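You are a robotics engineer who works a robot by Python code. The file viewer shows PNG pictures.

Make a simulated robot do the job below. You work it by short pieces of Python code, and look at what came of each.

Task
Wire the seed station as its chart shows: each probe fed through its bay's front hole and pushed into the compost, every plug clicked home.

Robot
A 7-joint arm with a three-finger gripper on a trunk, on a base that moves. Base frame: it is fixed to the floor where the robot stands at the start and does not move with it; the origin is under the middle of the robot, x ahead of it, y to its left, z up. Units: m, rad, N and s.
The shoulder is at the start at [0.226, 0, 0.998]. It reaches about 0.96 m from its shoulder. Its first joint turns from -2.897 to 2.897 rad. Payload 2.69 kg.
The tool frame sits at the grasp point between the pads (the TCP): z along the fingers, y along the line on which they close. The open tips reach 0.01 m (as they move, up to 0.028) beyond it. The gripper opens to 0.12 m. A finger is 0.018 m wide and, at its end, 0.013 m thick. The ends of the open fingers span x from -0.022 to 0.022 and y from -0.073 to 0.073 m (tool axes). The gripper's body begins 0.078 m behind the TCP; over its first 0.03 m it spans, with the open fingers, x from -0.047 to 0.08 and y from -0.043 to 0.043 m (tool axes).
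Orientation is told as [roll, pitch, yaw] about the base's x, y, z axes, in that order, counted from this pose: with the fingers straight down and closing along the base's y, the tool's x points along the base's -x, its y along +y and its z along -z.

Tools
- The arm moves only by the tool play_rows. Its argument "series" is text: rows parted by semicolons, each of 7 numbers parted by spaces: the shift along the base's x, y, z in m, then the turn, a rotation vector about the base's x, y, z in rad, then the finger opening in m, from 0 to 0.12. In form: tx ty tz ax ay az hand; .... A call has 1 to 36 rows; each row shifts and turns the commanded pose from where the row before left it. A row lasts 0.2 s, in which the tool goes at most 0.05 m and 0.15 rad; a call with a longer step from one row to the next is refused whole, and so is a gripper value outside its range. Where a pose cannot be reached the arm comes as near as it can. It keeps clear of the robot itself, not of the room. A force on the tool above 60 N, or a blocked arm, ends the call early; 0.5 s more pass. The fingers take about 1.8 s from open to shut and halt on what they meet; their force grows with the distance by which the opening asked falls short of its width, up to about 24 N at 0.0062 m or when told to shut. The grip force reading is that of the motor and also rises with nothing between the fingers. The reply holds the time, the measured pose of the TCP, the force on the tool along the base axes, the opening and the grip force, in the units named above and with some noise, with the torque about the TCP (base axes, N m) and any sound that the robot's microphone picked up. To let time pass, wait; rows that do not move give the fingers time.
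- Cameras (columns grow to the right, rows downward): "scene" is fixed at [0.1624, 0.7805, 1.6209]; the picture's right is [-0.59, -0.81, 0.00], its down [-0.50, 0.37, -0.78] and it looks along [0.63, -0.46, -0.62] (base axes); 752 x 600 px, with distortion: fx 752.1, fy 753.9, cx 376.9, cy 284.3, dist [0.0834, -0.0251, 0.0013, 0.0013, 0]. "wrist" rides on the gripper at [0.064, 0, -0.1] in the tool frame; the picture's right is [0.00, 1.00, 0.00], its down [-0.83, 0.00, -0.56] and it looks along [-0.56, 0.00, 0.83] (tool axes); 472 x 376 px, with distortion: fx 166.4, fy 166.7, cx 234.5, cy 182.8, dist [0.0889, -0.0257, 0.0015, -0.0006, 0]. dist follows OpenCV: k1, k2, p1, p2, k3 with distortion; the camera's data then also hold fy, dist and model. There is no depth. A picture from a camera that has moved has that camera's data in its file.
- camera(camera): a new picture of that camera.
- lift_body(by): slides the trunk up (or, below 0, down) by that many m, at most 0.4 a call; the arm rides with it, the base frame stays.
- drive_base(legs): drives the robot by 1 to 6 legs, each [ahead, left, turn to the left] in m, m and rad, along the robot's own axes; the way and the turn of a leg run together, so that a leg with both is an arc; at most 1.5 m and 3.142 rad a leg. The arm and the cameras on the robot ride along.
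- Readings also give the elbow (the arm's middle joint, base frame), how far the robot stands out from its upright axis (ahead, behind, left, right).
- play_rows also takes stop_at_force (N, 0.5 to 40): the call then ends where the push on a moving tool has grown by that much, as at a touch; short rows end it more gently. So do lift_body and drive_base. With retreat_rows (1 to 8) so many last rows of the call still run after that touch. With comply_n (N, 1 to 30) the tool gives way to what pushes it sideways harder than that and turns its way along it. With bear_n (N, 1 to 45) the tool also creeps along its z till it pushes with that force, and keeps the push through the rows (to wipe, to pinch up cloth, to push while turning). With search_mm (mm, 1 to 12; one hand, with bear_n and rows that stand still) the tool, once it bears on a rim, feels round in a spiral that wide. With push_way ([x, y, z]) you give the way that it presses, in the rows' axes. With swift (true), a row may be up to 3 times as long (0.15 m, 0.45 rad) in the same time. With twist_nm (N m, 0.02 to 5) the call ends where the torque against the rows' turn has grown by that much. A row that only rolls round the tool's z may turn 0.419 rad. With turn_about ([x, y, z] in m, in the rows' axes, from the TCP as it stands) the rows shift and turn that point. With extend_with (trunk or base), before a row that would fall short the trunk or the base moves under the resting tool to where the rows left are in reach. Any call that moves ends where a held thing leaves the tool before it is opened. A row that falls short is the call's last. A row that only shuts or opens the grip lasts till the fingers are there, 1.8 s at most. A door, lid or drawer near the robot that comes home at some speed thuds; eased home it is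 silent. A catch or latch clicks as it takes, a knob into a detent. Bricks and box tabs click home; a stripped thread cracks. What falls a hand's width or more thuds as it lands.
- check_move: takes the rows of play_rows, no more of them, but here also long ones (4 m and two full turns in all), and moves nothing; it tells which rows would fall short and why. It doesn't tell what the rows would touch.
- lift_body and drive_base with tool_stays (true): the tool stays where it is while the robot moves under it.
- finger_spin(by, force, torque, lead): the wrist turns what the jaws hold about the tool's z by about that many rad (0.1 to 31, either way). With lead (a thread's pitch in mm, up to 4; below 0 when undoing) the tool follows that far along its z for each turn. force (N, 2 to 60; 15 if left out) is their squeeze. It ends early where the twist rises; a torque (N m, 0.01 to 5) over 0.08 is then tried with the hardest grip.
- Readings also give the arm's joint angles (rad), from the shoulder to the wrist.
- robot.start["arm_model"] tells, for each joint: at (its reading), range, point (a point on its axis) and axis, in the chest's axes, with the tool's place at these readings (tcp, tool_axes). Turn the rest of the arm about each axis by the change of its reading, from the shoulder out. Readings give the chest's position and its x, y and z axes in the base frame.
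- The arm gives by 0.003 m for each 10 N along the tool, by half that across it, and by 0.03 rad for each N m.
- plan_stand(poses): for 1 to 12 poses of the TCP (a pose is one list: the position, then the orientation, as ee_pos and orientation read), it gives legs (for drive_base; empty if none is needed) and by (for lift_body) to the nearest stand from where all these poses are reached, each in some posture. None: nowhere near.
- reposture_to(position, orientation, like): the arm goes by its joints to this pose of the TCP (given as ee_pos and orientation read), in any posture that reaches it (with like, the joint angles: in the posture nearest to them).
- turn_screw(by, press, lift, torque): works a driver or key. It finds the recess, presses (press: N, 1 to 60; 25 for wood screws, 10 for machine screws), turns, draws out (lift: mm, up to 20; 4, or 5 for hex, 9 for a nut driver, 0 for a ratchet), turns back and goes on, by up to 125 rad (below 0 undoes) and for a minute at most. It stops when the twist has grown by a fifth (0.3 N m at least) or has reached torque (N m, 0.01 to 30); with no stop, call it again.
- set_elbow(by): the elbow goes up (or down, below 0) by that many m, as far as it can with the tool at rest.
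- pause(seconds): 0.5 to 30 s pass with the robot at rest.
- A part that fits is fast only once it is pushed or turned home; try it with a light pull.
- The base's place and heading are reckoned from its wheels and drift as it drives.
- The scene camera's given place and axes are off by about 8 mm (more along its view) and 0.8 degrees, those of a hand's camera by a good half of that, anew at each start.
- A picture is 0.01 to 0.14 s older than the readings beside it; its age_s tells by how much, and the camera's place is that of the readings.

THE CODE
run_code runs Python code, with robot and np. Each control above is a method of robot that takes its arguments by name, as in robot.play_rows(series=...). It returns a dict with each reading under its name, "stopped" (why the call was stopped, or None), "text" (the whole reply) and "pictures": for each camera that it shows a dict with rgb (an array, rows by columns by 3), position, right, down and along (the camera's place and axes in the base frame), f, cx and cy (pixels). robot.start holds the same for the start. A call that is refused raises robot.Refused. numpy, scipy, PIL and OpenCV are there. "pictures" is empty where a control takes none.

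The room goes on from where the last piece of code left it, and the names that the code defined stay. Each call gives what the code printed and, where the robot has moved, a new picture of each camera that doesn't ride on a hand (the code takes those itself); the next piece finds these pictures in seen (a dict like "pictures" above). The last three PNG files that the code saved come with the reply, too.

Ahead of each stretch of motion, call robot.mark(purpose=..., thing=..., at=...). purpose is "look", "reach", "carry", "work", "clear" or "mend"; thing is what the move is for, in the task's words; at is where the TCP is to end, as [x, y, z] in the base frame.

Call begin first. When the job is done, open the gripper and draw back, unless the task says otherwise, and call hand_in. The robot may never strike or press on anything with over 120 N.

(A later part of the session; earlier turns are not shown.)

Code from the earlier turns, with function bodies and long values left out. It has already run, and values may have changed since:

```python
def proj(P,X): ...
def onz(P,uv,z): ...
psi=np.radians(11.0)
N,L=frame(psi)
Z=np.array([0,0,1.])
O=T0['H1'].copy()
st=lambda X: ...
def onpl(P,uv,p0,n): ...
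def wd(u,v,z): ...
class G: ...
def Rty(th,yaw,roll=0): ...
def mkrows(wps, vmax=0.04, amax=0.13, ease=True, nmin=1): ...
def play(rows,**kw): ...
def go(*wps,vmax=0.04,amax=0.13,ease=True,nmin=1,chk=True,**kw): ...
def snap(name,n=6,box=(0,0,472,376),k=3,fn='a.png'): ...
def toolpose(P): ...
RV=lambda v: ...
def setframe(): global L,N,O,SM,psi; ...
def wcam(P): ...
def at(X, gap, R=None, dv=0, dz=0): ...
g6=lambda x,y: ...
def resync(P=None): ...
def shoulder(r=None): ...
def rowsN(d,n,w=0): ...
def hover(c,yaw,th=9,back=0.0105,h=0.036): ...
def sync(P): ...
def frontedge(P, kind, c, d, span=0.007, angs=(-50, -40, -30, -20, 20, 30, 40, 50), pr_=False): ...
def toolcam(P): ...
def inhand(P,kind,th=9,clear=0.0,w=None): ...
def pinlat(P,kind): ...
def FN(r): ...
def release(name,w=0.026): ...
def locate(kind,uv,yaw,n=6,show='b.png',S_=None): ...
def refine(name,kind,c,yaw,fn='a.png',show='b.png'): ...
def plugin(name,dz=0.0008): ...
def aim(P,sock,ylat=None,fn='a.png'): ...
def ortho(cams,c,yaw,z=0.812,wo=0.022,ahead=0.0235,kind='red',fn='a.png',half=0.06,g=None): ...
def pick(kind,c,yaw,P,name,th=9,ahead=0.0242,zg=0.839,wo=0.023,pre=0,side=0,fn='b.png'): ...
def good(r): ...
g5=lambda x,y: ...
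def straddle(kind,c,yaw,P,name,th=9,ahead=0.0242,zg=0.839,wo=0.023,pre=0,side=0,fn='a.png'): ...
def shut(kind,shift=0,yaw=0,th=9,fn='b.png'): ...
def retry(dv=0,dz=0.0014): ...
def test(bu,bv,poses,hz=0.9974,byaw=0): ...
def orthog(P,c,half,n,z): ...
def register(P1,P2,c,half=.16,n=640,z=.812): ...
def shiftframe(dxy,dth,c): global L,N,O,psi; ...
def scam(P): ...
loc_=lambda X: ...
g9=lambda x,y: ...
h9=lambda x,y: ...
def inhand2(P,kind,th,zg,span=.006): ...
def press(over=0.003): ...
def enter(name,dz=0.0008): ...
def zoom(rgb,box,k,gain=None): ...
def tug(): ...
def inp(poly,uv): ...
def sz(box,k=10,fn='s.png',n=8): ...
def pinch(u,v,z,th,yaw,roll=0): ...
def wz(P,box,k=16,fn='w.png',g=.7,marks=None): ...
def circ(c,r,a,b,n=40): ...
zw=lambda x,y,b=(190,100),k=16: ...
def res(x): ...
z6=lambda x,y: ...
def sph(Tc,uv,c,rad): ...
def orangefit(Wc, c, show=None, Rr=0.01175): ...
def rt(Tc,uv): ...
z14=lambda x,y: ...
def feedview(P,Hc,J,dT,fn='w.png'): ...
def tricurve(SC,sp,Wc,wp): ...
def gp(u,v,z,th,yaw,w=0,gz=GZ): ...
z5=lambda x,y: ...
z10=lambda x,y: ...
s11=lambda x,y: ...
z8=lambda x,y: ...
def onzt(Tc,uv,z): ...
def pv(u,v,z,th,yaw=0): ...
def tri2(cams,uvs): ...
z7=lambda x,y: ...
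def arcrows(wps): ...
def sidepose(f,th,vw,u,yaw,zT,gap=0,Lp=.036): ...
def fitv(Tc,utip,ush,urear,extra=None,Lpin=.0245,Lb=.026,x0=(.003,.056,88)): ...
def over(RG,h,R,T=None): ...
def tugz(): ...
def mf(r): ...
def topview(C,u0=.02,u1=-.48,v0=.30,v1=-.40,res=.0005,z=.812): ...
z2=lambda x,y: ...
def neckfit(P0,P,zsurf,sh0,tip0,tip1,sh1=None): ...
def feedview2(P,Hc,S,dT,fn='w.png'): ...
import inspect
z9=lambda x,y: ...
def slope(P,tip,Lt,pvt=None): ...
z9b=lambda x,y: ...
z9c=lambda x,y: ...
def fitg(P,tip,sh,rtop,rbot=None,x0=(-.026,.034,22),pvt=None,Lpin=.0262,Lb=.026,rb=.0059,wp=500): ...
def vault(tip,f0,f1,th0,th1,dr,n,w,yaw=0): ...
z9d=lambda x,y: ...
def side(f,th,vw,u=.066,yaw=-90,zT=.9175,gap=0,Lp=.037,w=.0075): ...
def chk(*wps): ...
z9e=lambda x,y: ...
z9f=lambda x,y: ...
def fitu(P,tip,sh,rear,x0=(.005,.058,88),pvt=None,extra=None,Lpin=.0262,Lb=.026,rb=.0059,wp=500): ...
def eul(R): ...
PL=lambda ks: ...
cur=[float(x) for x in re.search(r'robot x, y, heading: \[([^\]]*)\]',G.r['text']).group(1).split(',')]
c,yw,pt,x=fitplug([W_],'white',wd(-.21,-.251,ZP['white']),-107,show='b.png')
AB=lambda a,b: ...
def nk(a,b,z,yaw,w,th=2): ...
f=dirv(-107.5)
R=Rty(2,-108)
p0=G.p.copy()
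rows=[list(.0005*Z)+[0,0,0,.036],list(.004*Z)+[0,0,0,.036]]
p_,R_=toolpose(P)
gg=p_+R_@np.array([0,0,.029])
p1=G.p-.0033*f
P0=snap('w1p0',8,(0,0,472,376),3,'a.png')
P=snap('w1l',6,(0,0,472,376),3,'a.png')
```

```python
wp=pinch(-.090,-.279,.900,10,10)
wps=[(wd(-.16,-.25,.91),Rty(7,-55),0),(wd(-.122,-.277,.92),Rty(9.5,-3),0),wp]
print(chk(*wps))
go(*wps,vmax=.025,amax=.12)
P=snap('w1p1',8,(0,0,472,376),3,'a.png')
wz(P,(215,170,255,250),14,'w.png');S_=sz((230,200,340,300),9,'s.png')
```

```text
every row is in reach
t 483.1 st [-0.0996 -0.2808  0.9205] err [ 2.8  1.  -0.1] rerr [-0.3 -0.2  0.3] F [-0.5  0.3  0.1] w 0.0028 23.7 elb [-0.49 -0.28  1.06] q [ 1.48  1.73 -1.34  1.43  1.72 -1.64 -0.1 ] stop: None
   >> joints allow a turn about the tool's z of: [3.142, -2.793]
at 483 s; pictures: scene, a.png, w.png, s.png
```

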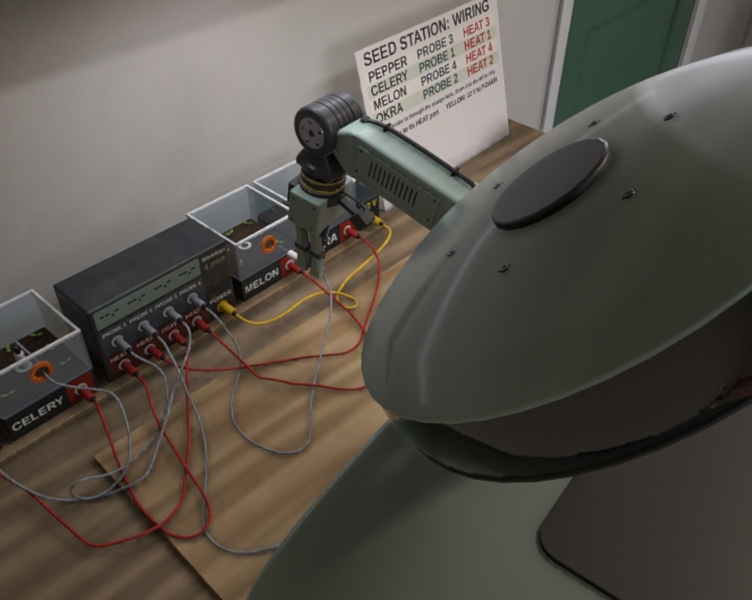

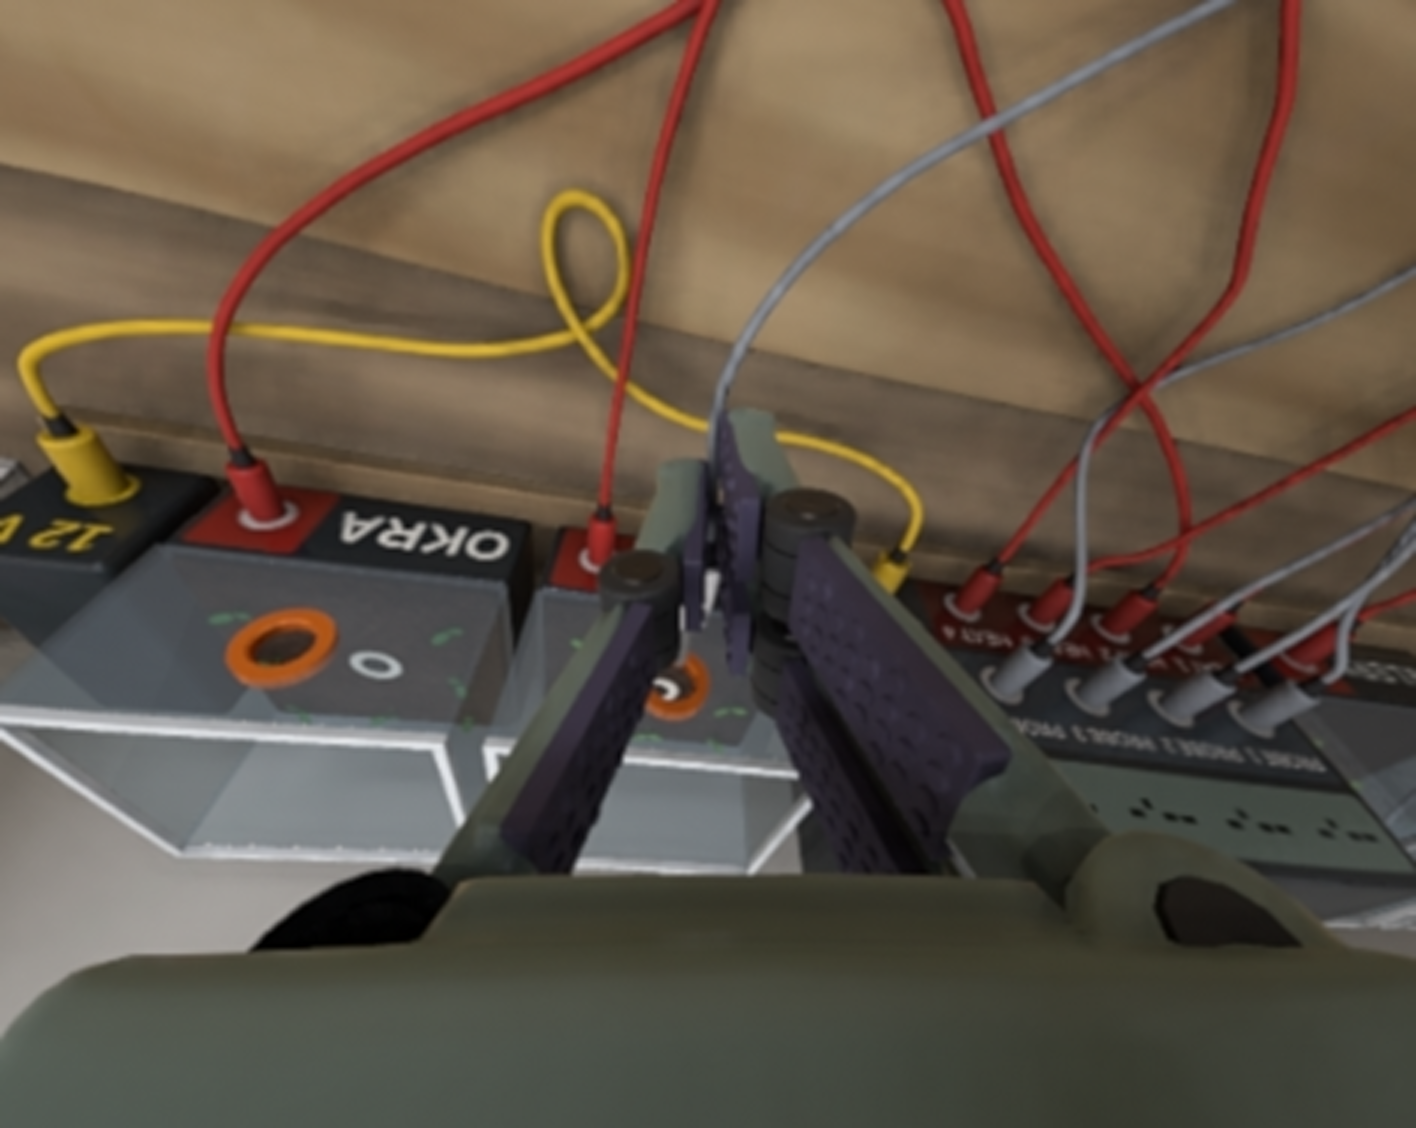

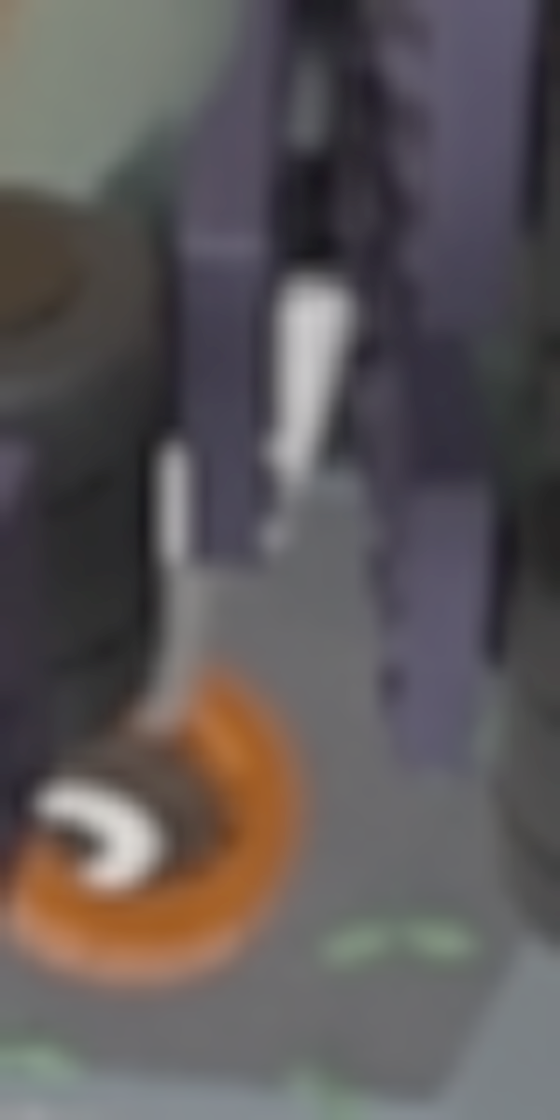

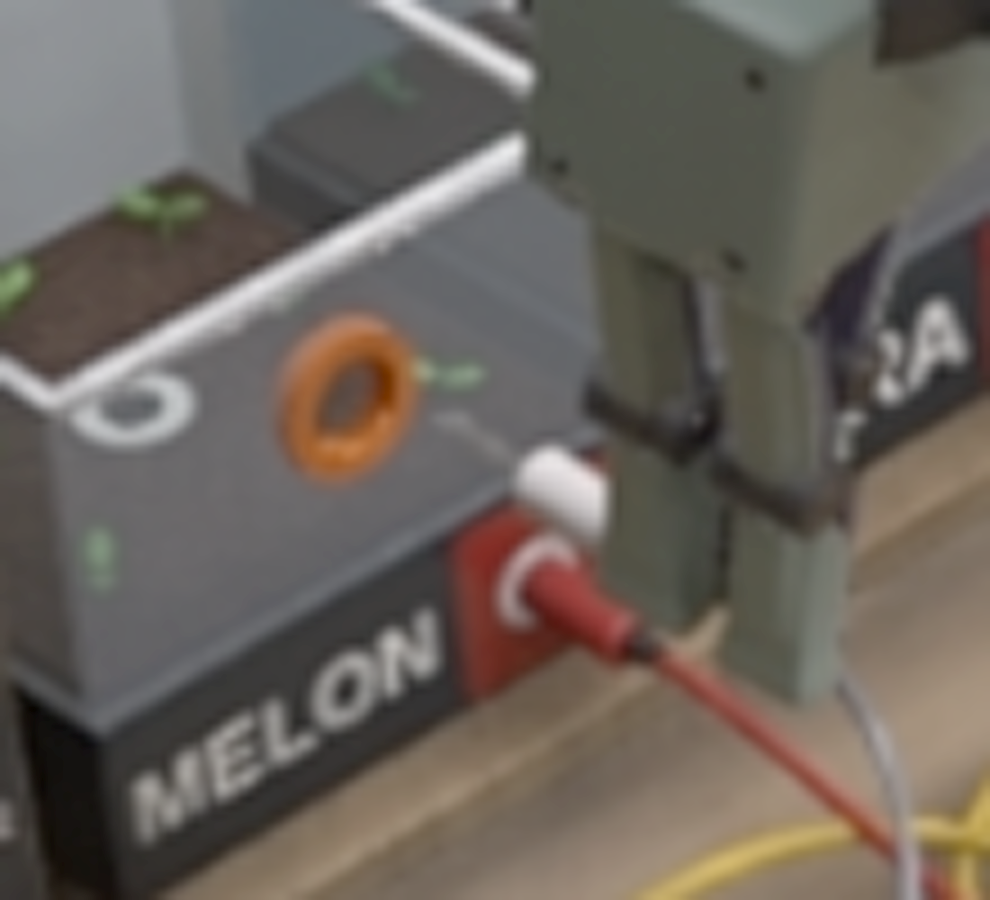

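```python
S,dT=neckfit(P0,P,.8098,z14(215,597),z14(160,780),z14(150,738))
W_=wcam(P);SC=scam(S_);zs=lambda x,y:zw(x,y,(230,200),9)
print('tip tri',st(tri2([W_,SC],[z14(150,738),zs(437,410)])))
print('ring tri',st(tri2([W_,SC],[z14(143,818),zs(348,398)])),'wrist on u=.003',st(onpl(W_,z14(143,818),O+.003*N,N)),'scene',st(onpl(SC,zs(348,398),O+.003*N,N)))
print('white ring',st(onz(SC,zs(135,408),.8618)))
Hc=(.002,-.278,.8975);feedview2(P,Hc,S,dT)
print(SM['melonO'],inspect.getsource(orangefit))
```

```text
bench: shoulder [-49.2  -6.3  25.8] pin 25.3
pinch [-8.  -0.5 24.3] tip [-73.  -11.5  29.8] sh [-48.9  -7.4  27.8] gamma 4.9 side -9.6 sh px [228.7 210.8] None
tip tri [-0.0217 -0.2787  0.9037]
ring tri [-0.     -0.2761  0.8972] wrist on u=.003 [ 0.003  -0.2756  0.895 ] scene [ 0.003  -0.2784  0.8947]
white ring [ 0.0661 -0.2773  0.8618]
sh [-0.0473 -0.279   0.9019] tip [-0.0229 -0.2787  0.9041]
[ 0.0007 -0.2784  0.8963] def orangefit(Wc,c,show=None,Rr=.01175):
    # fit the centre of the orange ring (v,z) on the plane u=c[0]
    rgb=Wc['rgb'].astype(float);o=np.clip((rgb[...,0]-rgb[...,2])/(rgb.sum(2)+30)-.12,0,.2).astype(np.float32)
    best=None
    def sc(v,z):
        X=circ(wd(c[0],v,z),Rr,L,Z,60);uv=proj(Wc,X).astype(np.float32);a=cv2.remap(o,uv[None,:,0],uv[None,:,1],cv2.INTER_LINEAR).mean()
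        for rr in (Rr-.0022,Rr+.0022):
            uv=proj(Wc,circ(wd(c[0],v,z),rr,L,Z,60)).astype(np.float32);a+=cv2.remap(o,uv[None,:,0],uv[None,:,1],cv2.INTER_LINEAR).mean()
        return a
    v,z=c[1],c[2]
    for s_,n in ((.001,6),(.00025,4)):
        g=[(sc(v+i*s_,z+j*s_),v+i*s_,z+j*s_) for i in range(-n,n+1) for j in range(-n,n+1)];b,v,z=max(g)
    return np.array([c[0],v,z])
at 483 s; pictures: w.png
```

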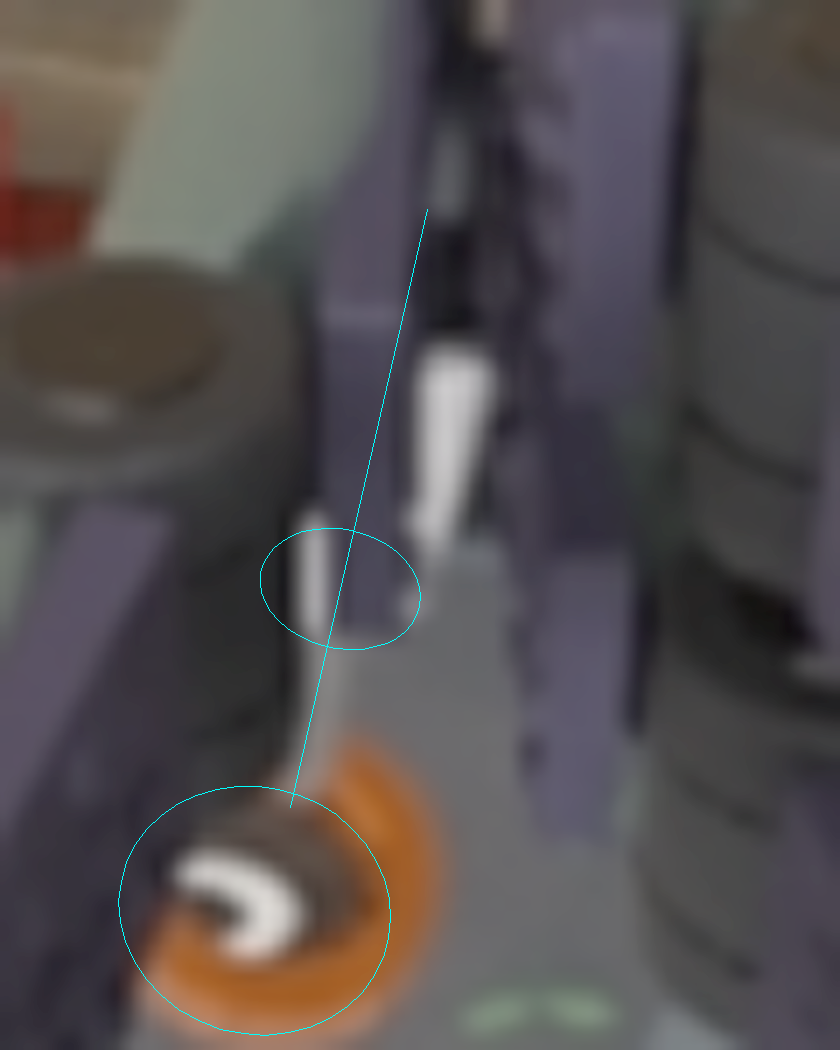

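```python
Hc=(.001,-.2764,.8965)
R=Rty(4.5,9.7);dw=R@dT;print('dir',dw@N,dw@L,dw[2])
p_,R_=toolpose(P);err=p_-G.p;print(err@N,err@L,err[2])
t=wd(*Hc)-dw*.011-R@S-.4*err
robot.mark(purpose='work',thing='melon probe',at=list(map(float,t+dw*.044)))
go((t-dw*.022,R,0),(t,R,0),vmax=.012,amax=.06,stop_at_force=3)
P=snap('w1p2',8,(0,0,472,376),3,None)
feedview2(P,Hc,S,dT);S_=sz((245,215,315,285),14,'s.png')
```

```text
dir 0.999976766968049 0.002251127681732188 -0.006434123739101146
0.0017971833086556585 0.00023594602239708647 9.556330922144696e-06
t 485.2 st [-0.0615 -0.2784  0.921 ] err [ 0.8 -0.5  0.6] rerr [-0.6 -0.1  0.3] F [ 1.  -0.5 -0.9] w 0.0028 24.2 elb [-0.43 -0.25  1.07] q [ 1.29  1.76 -1.4   1.2   1.69 -1.72 -0.15] stop: None
   >> joints allow a turn about the tool's z of: [3.142, -2.793]
sh [-0.0098 -0.2781  0.8974] tip [ 0.0147 -0.2779  0.8973]
at 485 s; pictures: scene, w.png, s.png
```

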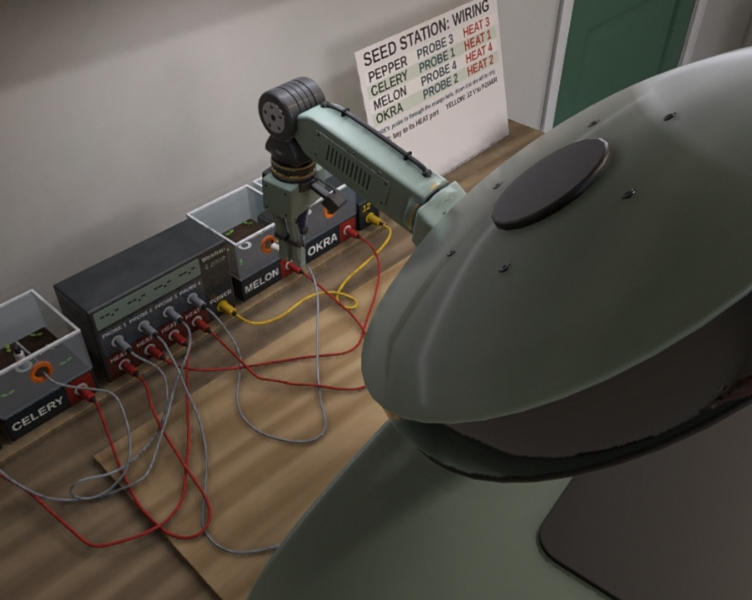

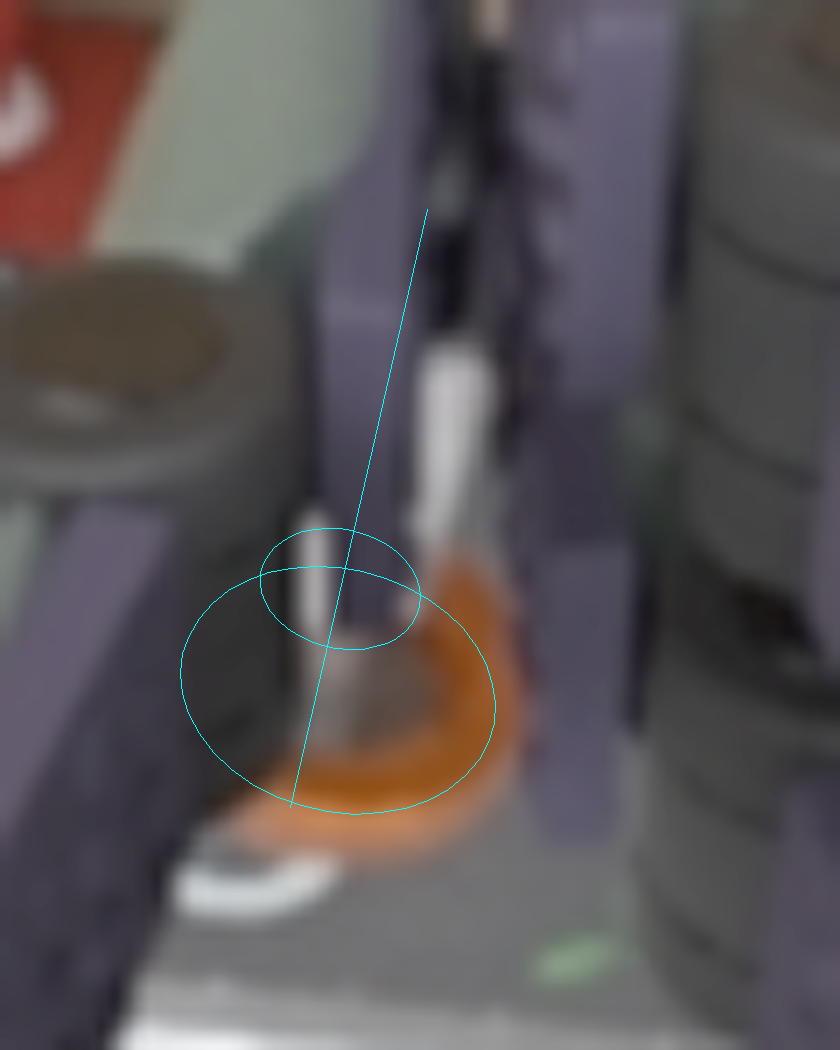

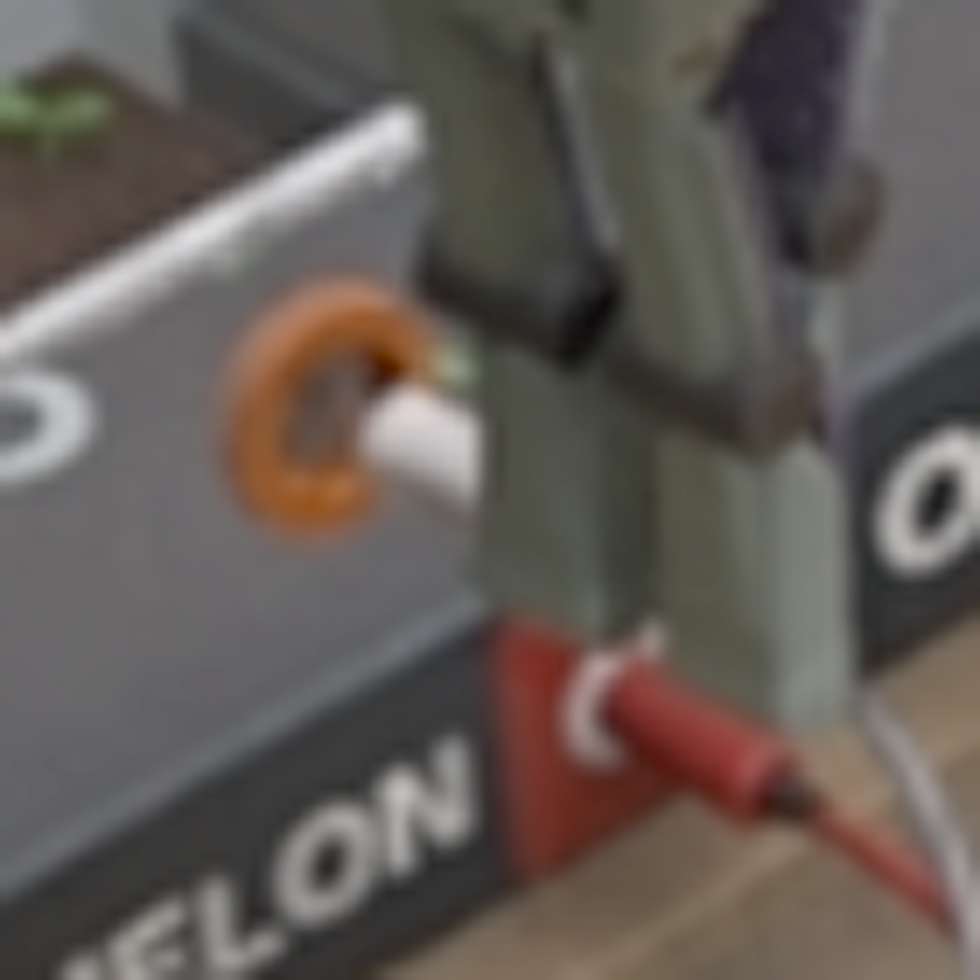

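```python
cc=.0018*L-.001*Z
rows=[list(dw*.002+cc*.6)+[0,0,0,0],list(dw*.003+cc*.4)+[0,0,0,0]]+[list(dw*.003)+[0,0,0,0]]*3+[list(dw*.005)+[0,0,0,0]]*4+[list(dw*.002)+[0,0,0,0]]*4
r=play(rows,stop_at_force=2.5)
P=snap('w1p3',8,(0,0,472,376),3,None)
feedview2(P,Hc,S,dT);S_=sz((225,200,305,280),12,'s.png')
```

```text
t 488.2 st [-0.023  -0.2768  0.9197] err [0. 0. 0.] rerr [0. 0. 0.] F [ 0.8 -0.2  0. ] w 0.0028 23.8 elb [-0.39 -0.23  1.07] q [ 1.17  1.76 -1.42  1.03  1.66 -1.72 -0.2 ] stop: stopped in row 12: the force on the tool changed by as much as was asked; the commanded pose now lies on the row's line, as far along as the tool got
   >> joints allow a turn about the tool's z of: [3.142, -2.793]
   >> stopped in row 12: the force on the tool changed by as much as was asked; the commanded pose now lies on the row's line, as far along as the tool got
sh [ 0.0281 -0.2758  0.8959] tip [ 0.0526 -0.2756  0.8958]
at 488 s; pictures: scene, w.png, s.png
```

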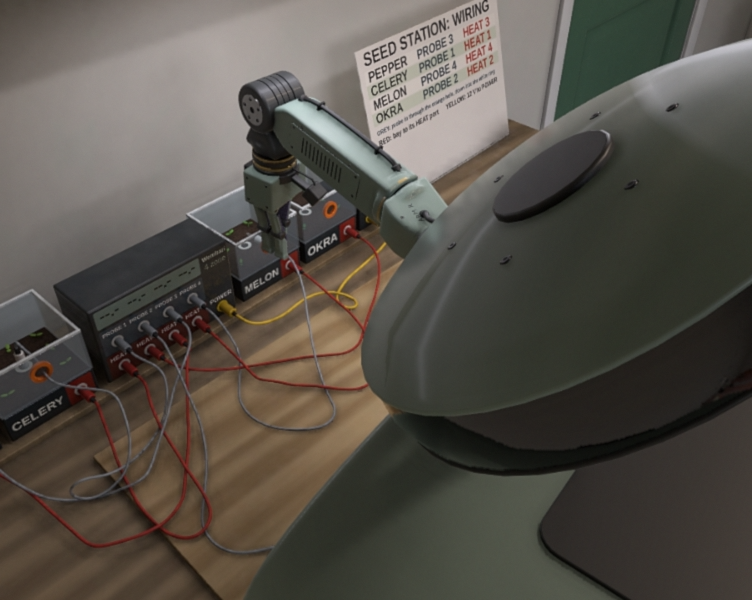

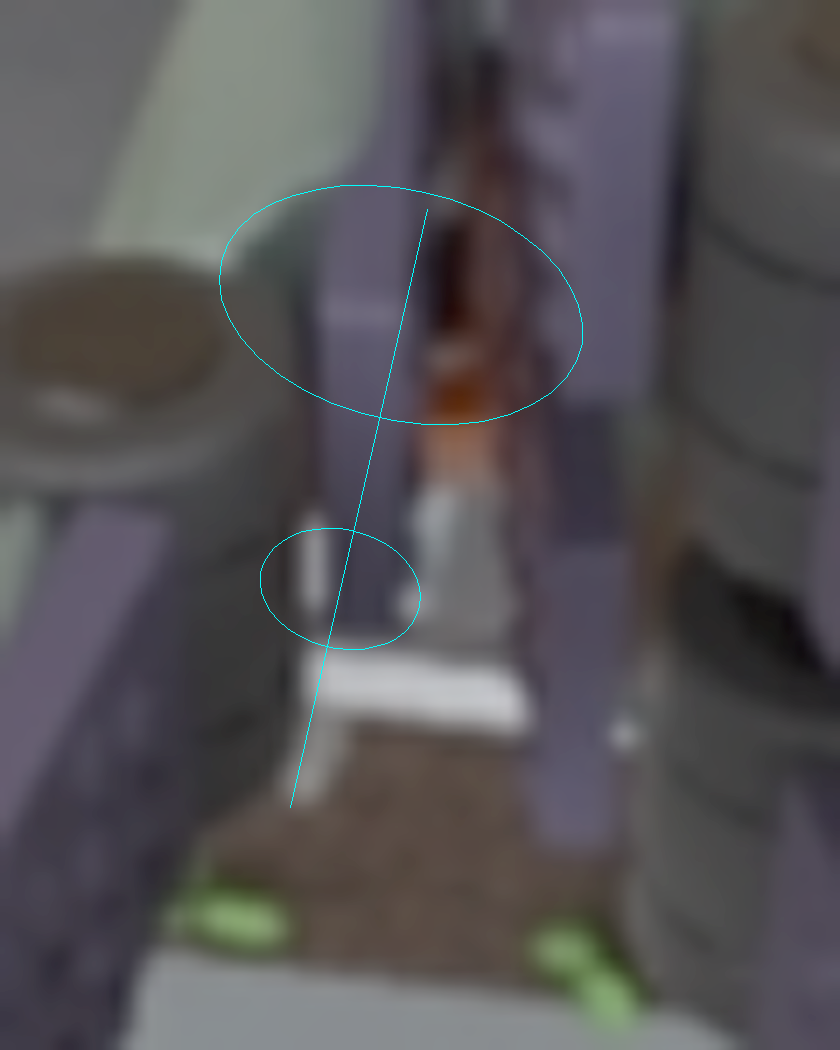

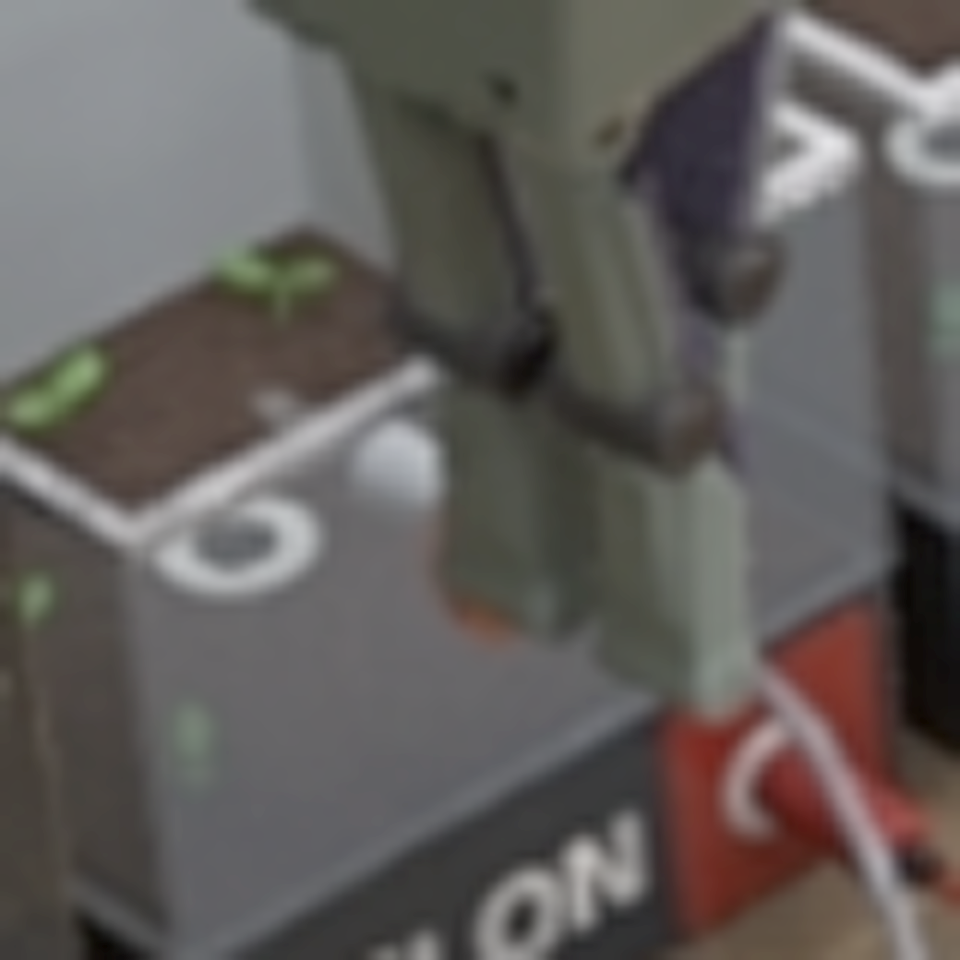

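```python
p0=G.p.copy()
play([list(-.0022*Z-.0005*N)+[0,0,0,0],[0,0,0,0,0,0,.0075]])
play([list(-.002*Z-.002*N)+[0,0,0,.0075],list(-.001*Z-.003*N-.0008*L)+[0,0,0,.0075]])
P=snap('w1p4',8,(0,0,472,376),3,None)
wz(P,(205,145,265,240),11,'w.png');S_=sz((225,200,305,280),12,'s.png')
```

```text
t 488.8 st [-0.0245 -0.2759  0.9167] err [-1.1  0.7 -0.8] rerr [ 0.  -0.1  0. ] F [ 0.3 -0.5 -0.4] w 0.0072 0.1 elb [-0.39 -0.23  1.07] q [ 1.17  1.76 -1.42  1.03  1.66 -1.72 -0.2 ] stop: None
   >> joints allow a turn about the tool's z of: [3.142, -2.793]
t 489.5 st [-0.0286 -0.2771  0.9135] err [-0.2  0.5 -1. ] rerr [ 0.  -0.1  0. ] F [0.7 0.9 0.2] w 0.0072 0.0 elb [-0.4  -0.24  1.07] q [ 1.19  1.75 -1.42  1.07  1.66 -1.71 -0.19] stop: None
   >> joints allow a turn about the tool's z of: [3.142, -2.793]
at 490 s; pictures: scene, w.png, s.png
```

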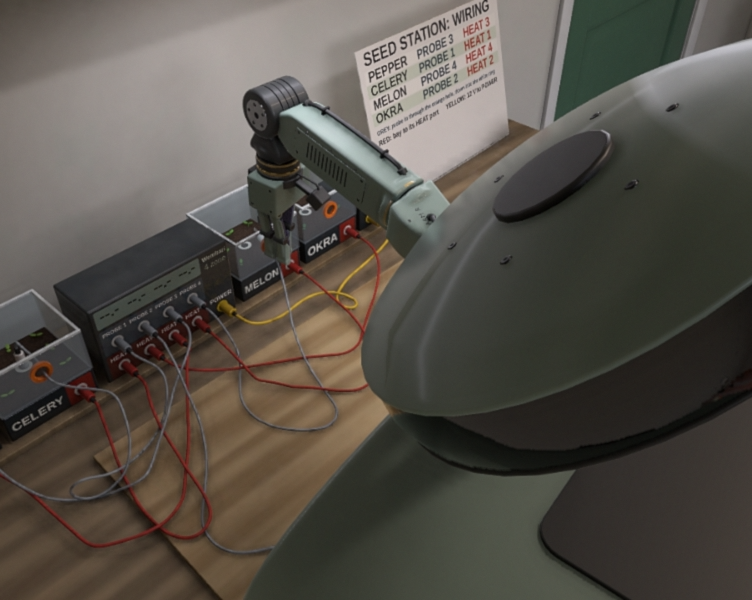

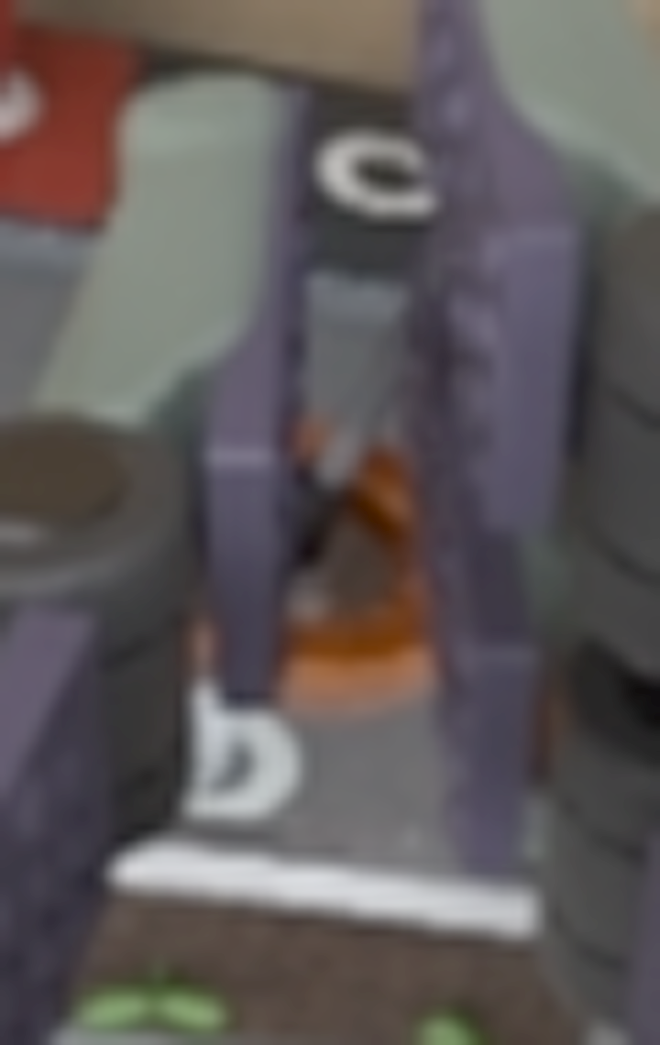

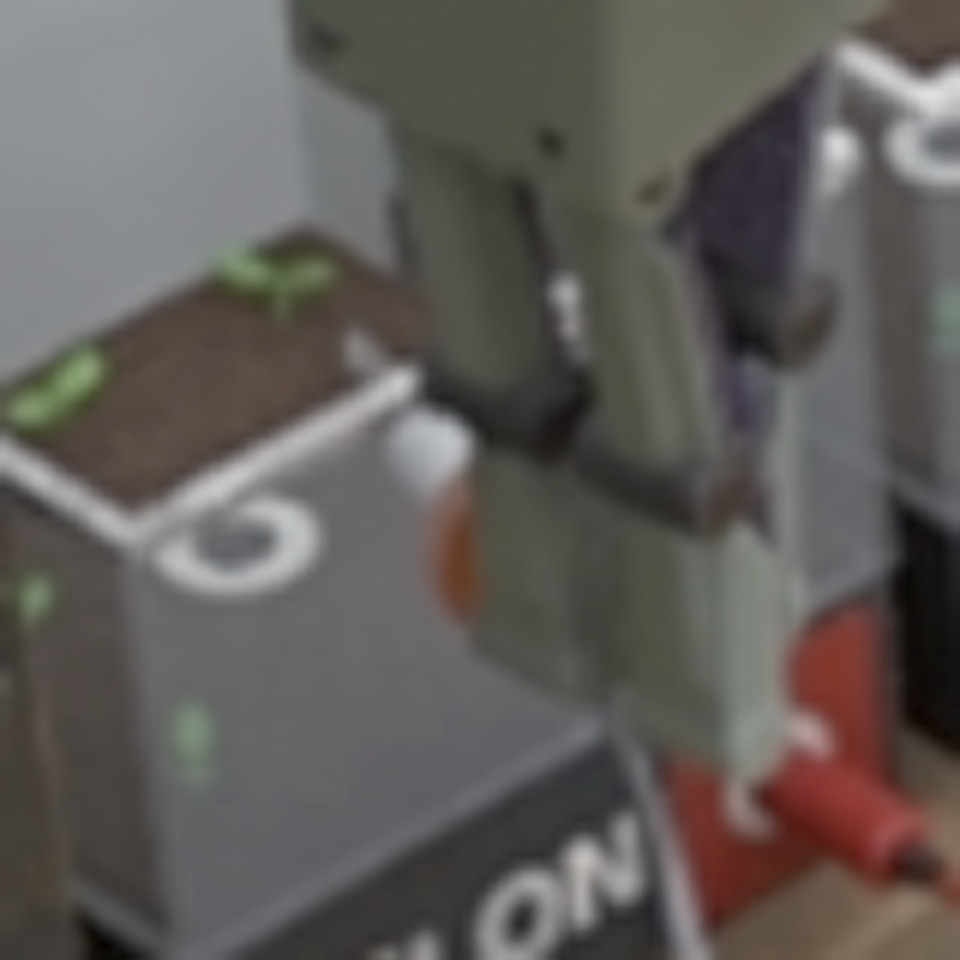

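```python
tgt=wd(.004,-.278,.965);R=Rty(4,-12)
wps=[(wd(-.031,-.277,.935),Rty(4.5,8),.014),(wd(-.024,-.277,.963),Rty(4,2),.024),(tgt,R,.03)]
print(chk(*wps))
robot.mark(purpose='reach',thing='melon probe',at=list(map(float,tgt)))
go(*wps,vmax=.025)
P=snap('w1p5',8,(0,0,472,376),3,'a.png')
wz(P,(190,120,290,250),9,'w.png');S_=sz((225,200,305,280),12,'s.png')
```

```text
every row is in reach
t 491.1 st [ 0.0041 -0.2776  0.9659] err [-0.   0.4  0.9] rerr [ 0.4 -0.1 -0.1] F [-0.1 -0.3  0.4] w 0.0298 0.1 elb [-0.35 -0.19  1.09] q [ 1.    1.82 -1.4   0.74  1.62 -1.79  0.07] stop: None
   >> joints allow a turn about the tool's z of: [2.967, -2.967]
at 491 s; pictures: scene, a.png, w.png, s.png
```

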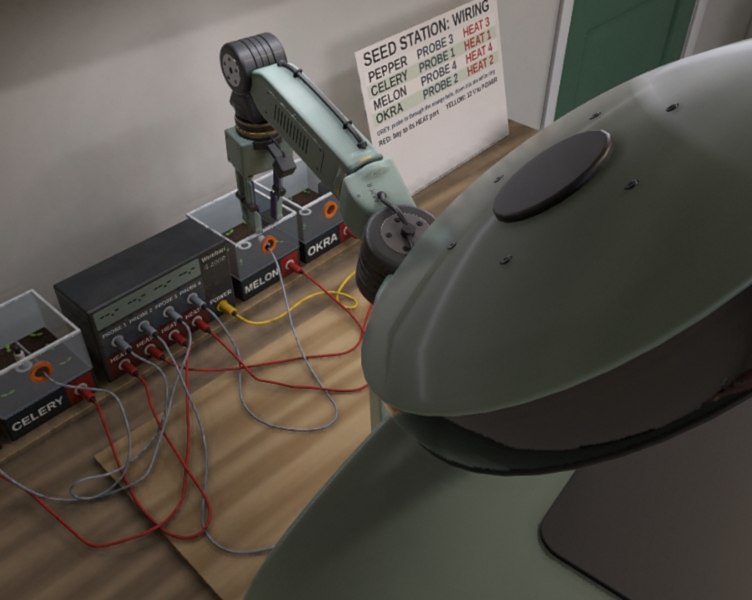

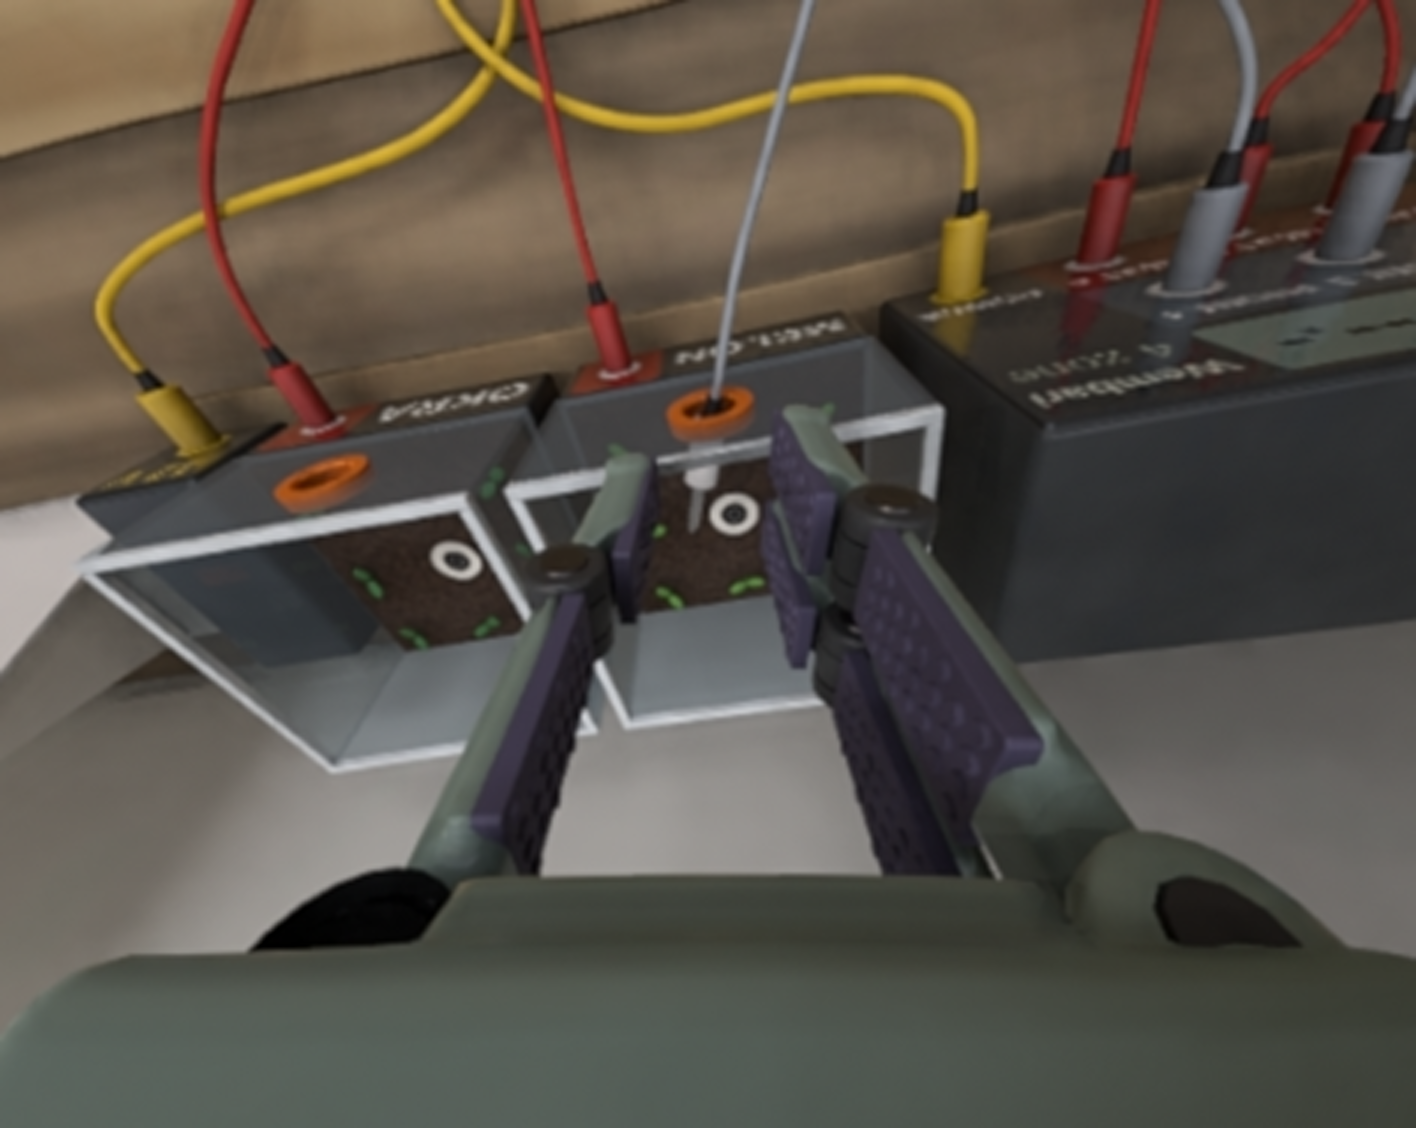

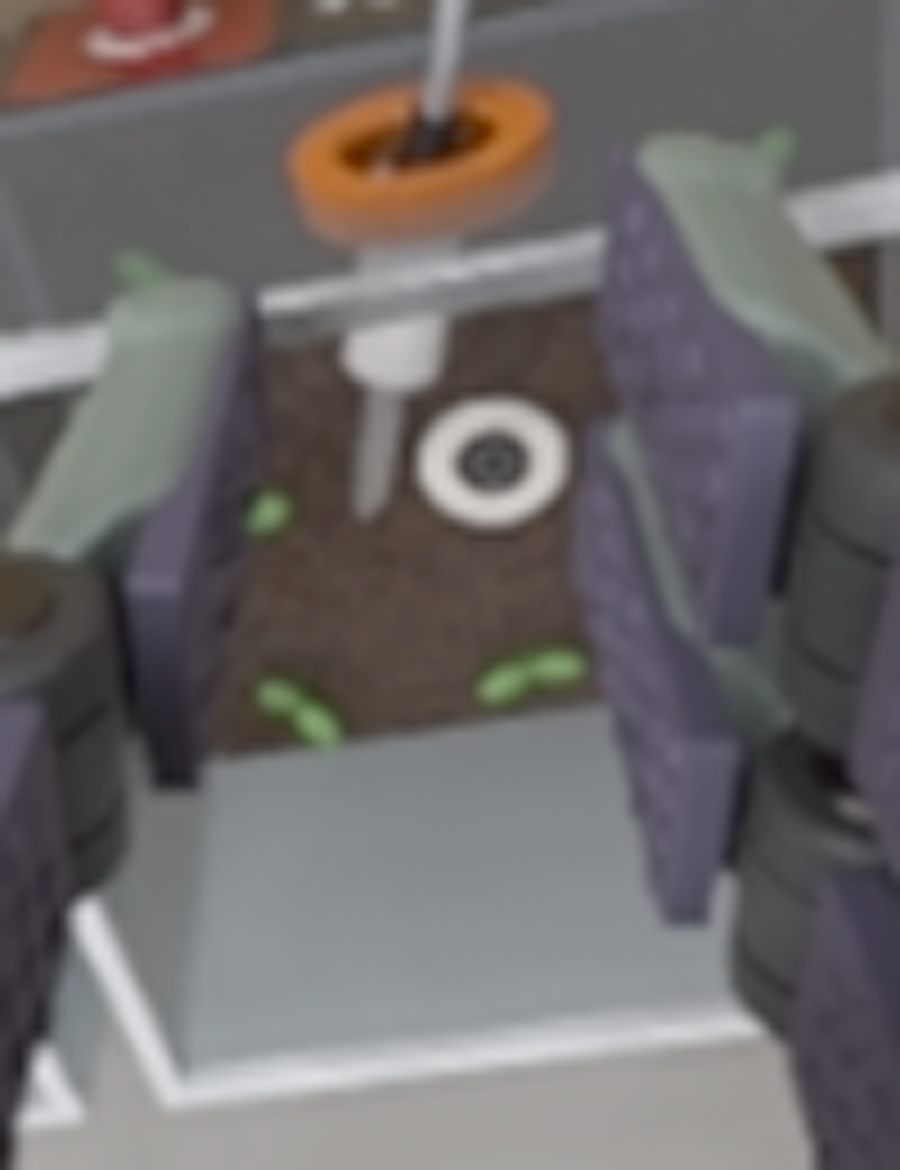

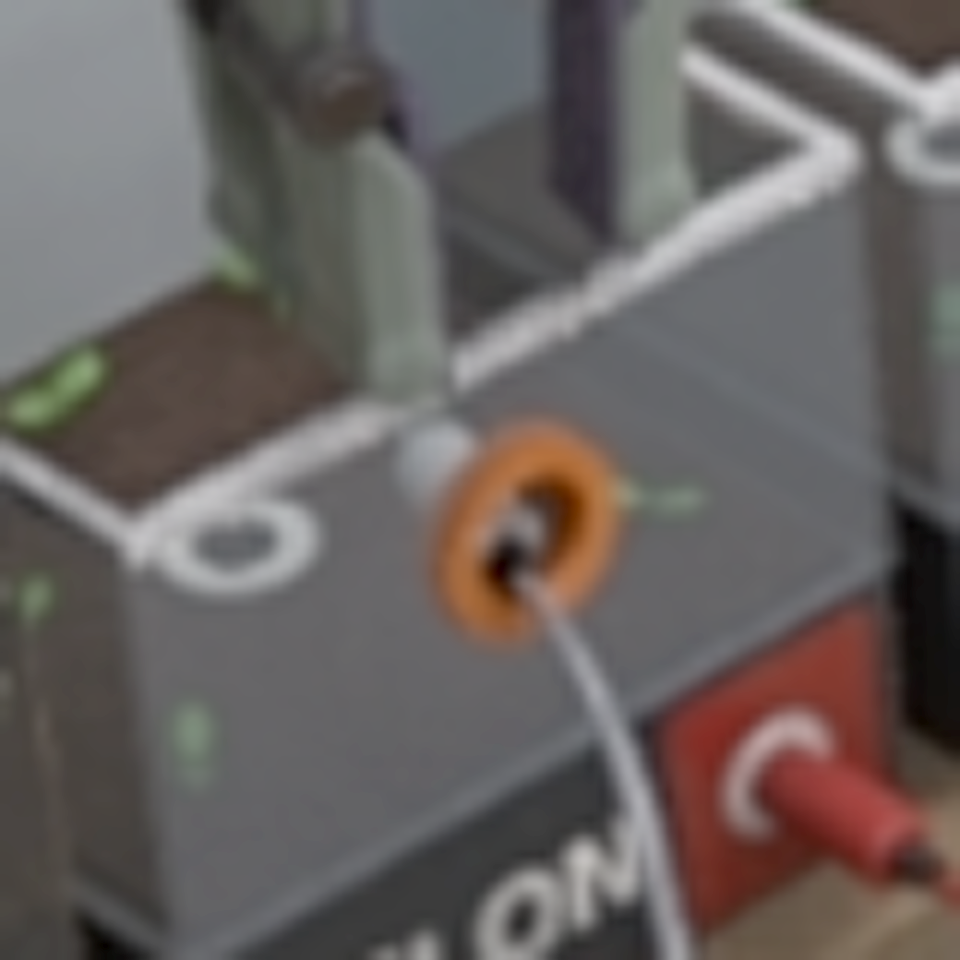

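```python
W_=wcam(P);SC=scam(S_);zs=lambda x,y:zw(x,y,(225,200),12)
for n,a,b in [('tip',(367,522),(350,333)),('relief',(437,120),(520,578)),('ring',(493,463),(238,543)),('hole',(420,142),(532,538))]:
    X=tri2([W_,SC],[z9(*a),zs(*b)]);print(n,st(X),(proj(W_,X)[0]-z9(*a)).round(1))
print('rim inner',st(onz(W_,z9(400,325),.9265)),st(onz(W_,z9(580,293),.9265)),'ring',st(onz(W_,z9(493,463),.8618)))
for z in (.899,.902,.905): print('shtop',st(onz(W_,z9(388,388),z)))
def emu(bu,bv,bh,wps):
    b=wd(bu,bv,0);h=psi+np.radians(bh);Rz=RV([0,0,cur[2]-h]);c0=np.array([cur[0],cur[1],0])
    return chk(*[(c0+Rz@(p-b),Rz@R,w) for p,R,w in wps])
w4p=[(wd(-.2,-.23,.97),Rty(2,-40),.02),(wd(-.405,-.185,.9),Rty(2,-80),.02),(wd(-.409,-.185,.837),Rty(2,-80),.02)]
for b in [(-.814,-.10,0),(-.814,-.15,0),(-.814,-.2,0),(-.814,-.25,0),(-.86,-.15,0),(-.9,-.2,0),(-.814,-.2,20),(-.814,-.28,25)]:
    print(b,emu(*b,w4p)[:190])
```

```text
tip [ 0.0529 -0.2931  0.8944] [1.2 1.4]
relief [-0.0001 -0.2747  0.8904] [0.1 0.1]
ring [ 0.0666 -0.2774  0.8616] [0. 0.]
hole [-0.0004 -0.2769  0.896 ] [-0. -0.]
rim inner [ 0.0052 -0.2807  0.9265] [ 0.0055 -0.2629  0.9265] ring [ 0.0664 -0.2775  0.8618]
shtop [ 0.028  -0.2865  0.899 ]
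shtop [ 0.0263 -0.2862  0.902 ]
shtop [ 0.0245 -0.2858  0.905 ]
(-0.814, -0.1, 0) would fall short: row 2, 3 (row 2: joint 4 at its end (1 is at the shoulder); short by 0.037 m and 0.105 rad; the last pose is in reach with the trunk moved by -0.15 m; with extend_with the 
(-0.814, -0.15, 0) would fall short: row 2, 3 (row 2: joint 4 at its end (1 is at the shoulder); short by 0.048 m and 0.157 rad; the last pose is in reach with the trunk moved by -0.15 m; with extend_with the 
(-0.814, -0.2, 0) would fall short: row 2, 3 (row 2: joint 4 at its end (1 is at the shoulder); short by 0.05 m and 0.157 rad; the last pose is in reach with the trunk moved by -0.15 m; with extend_with the r
(-0.814, -0.25, 0) would fall short: row 2, 3 (row 2: joint 4 at its end (1 is at the shoulder); short by 0.04 m and 0.122 rad; the last pose is in reach with the trunk moved by -0.15 m; with extend_with the r
(-0.86, -0.15, 0) would fall short: row 2, 3 (row 2: joint 4 at its end (1 is at the shoulder); short by 0.008 m and 0.017 rad; the last pose is in reach with the trunk moved by -0.1 m; with extend_with the r
(-0.9, -0.2, 0) every row is in reach
(-0.814, -0.2, 20) would fall short: row 2, 3 (row 2: joint 4 at its end (1 is at the shoulder); short by 0.032 m and 0.087 rad; the last pose is in reach with the trunk moved by -0.15 m; with extend_with the 
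(-0.814, -0.28, 25) would fall short: row 2, 3 (row 2: joint 4 at its end (1 is at the shoulder); short by 0.032 m and 0.105 rad; the last pose is in reach with the trunk moved by -0.15 m; with extend_with the
at 491 s; pictures: scene
```

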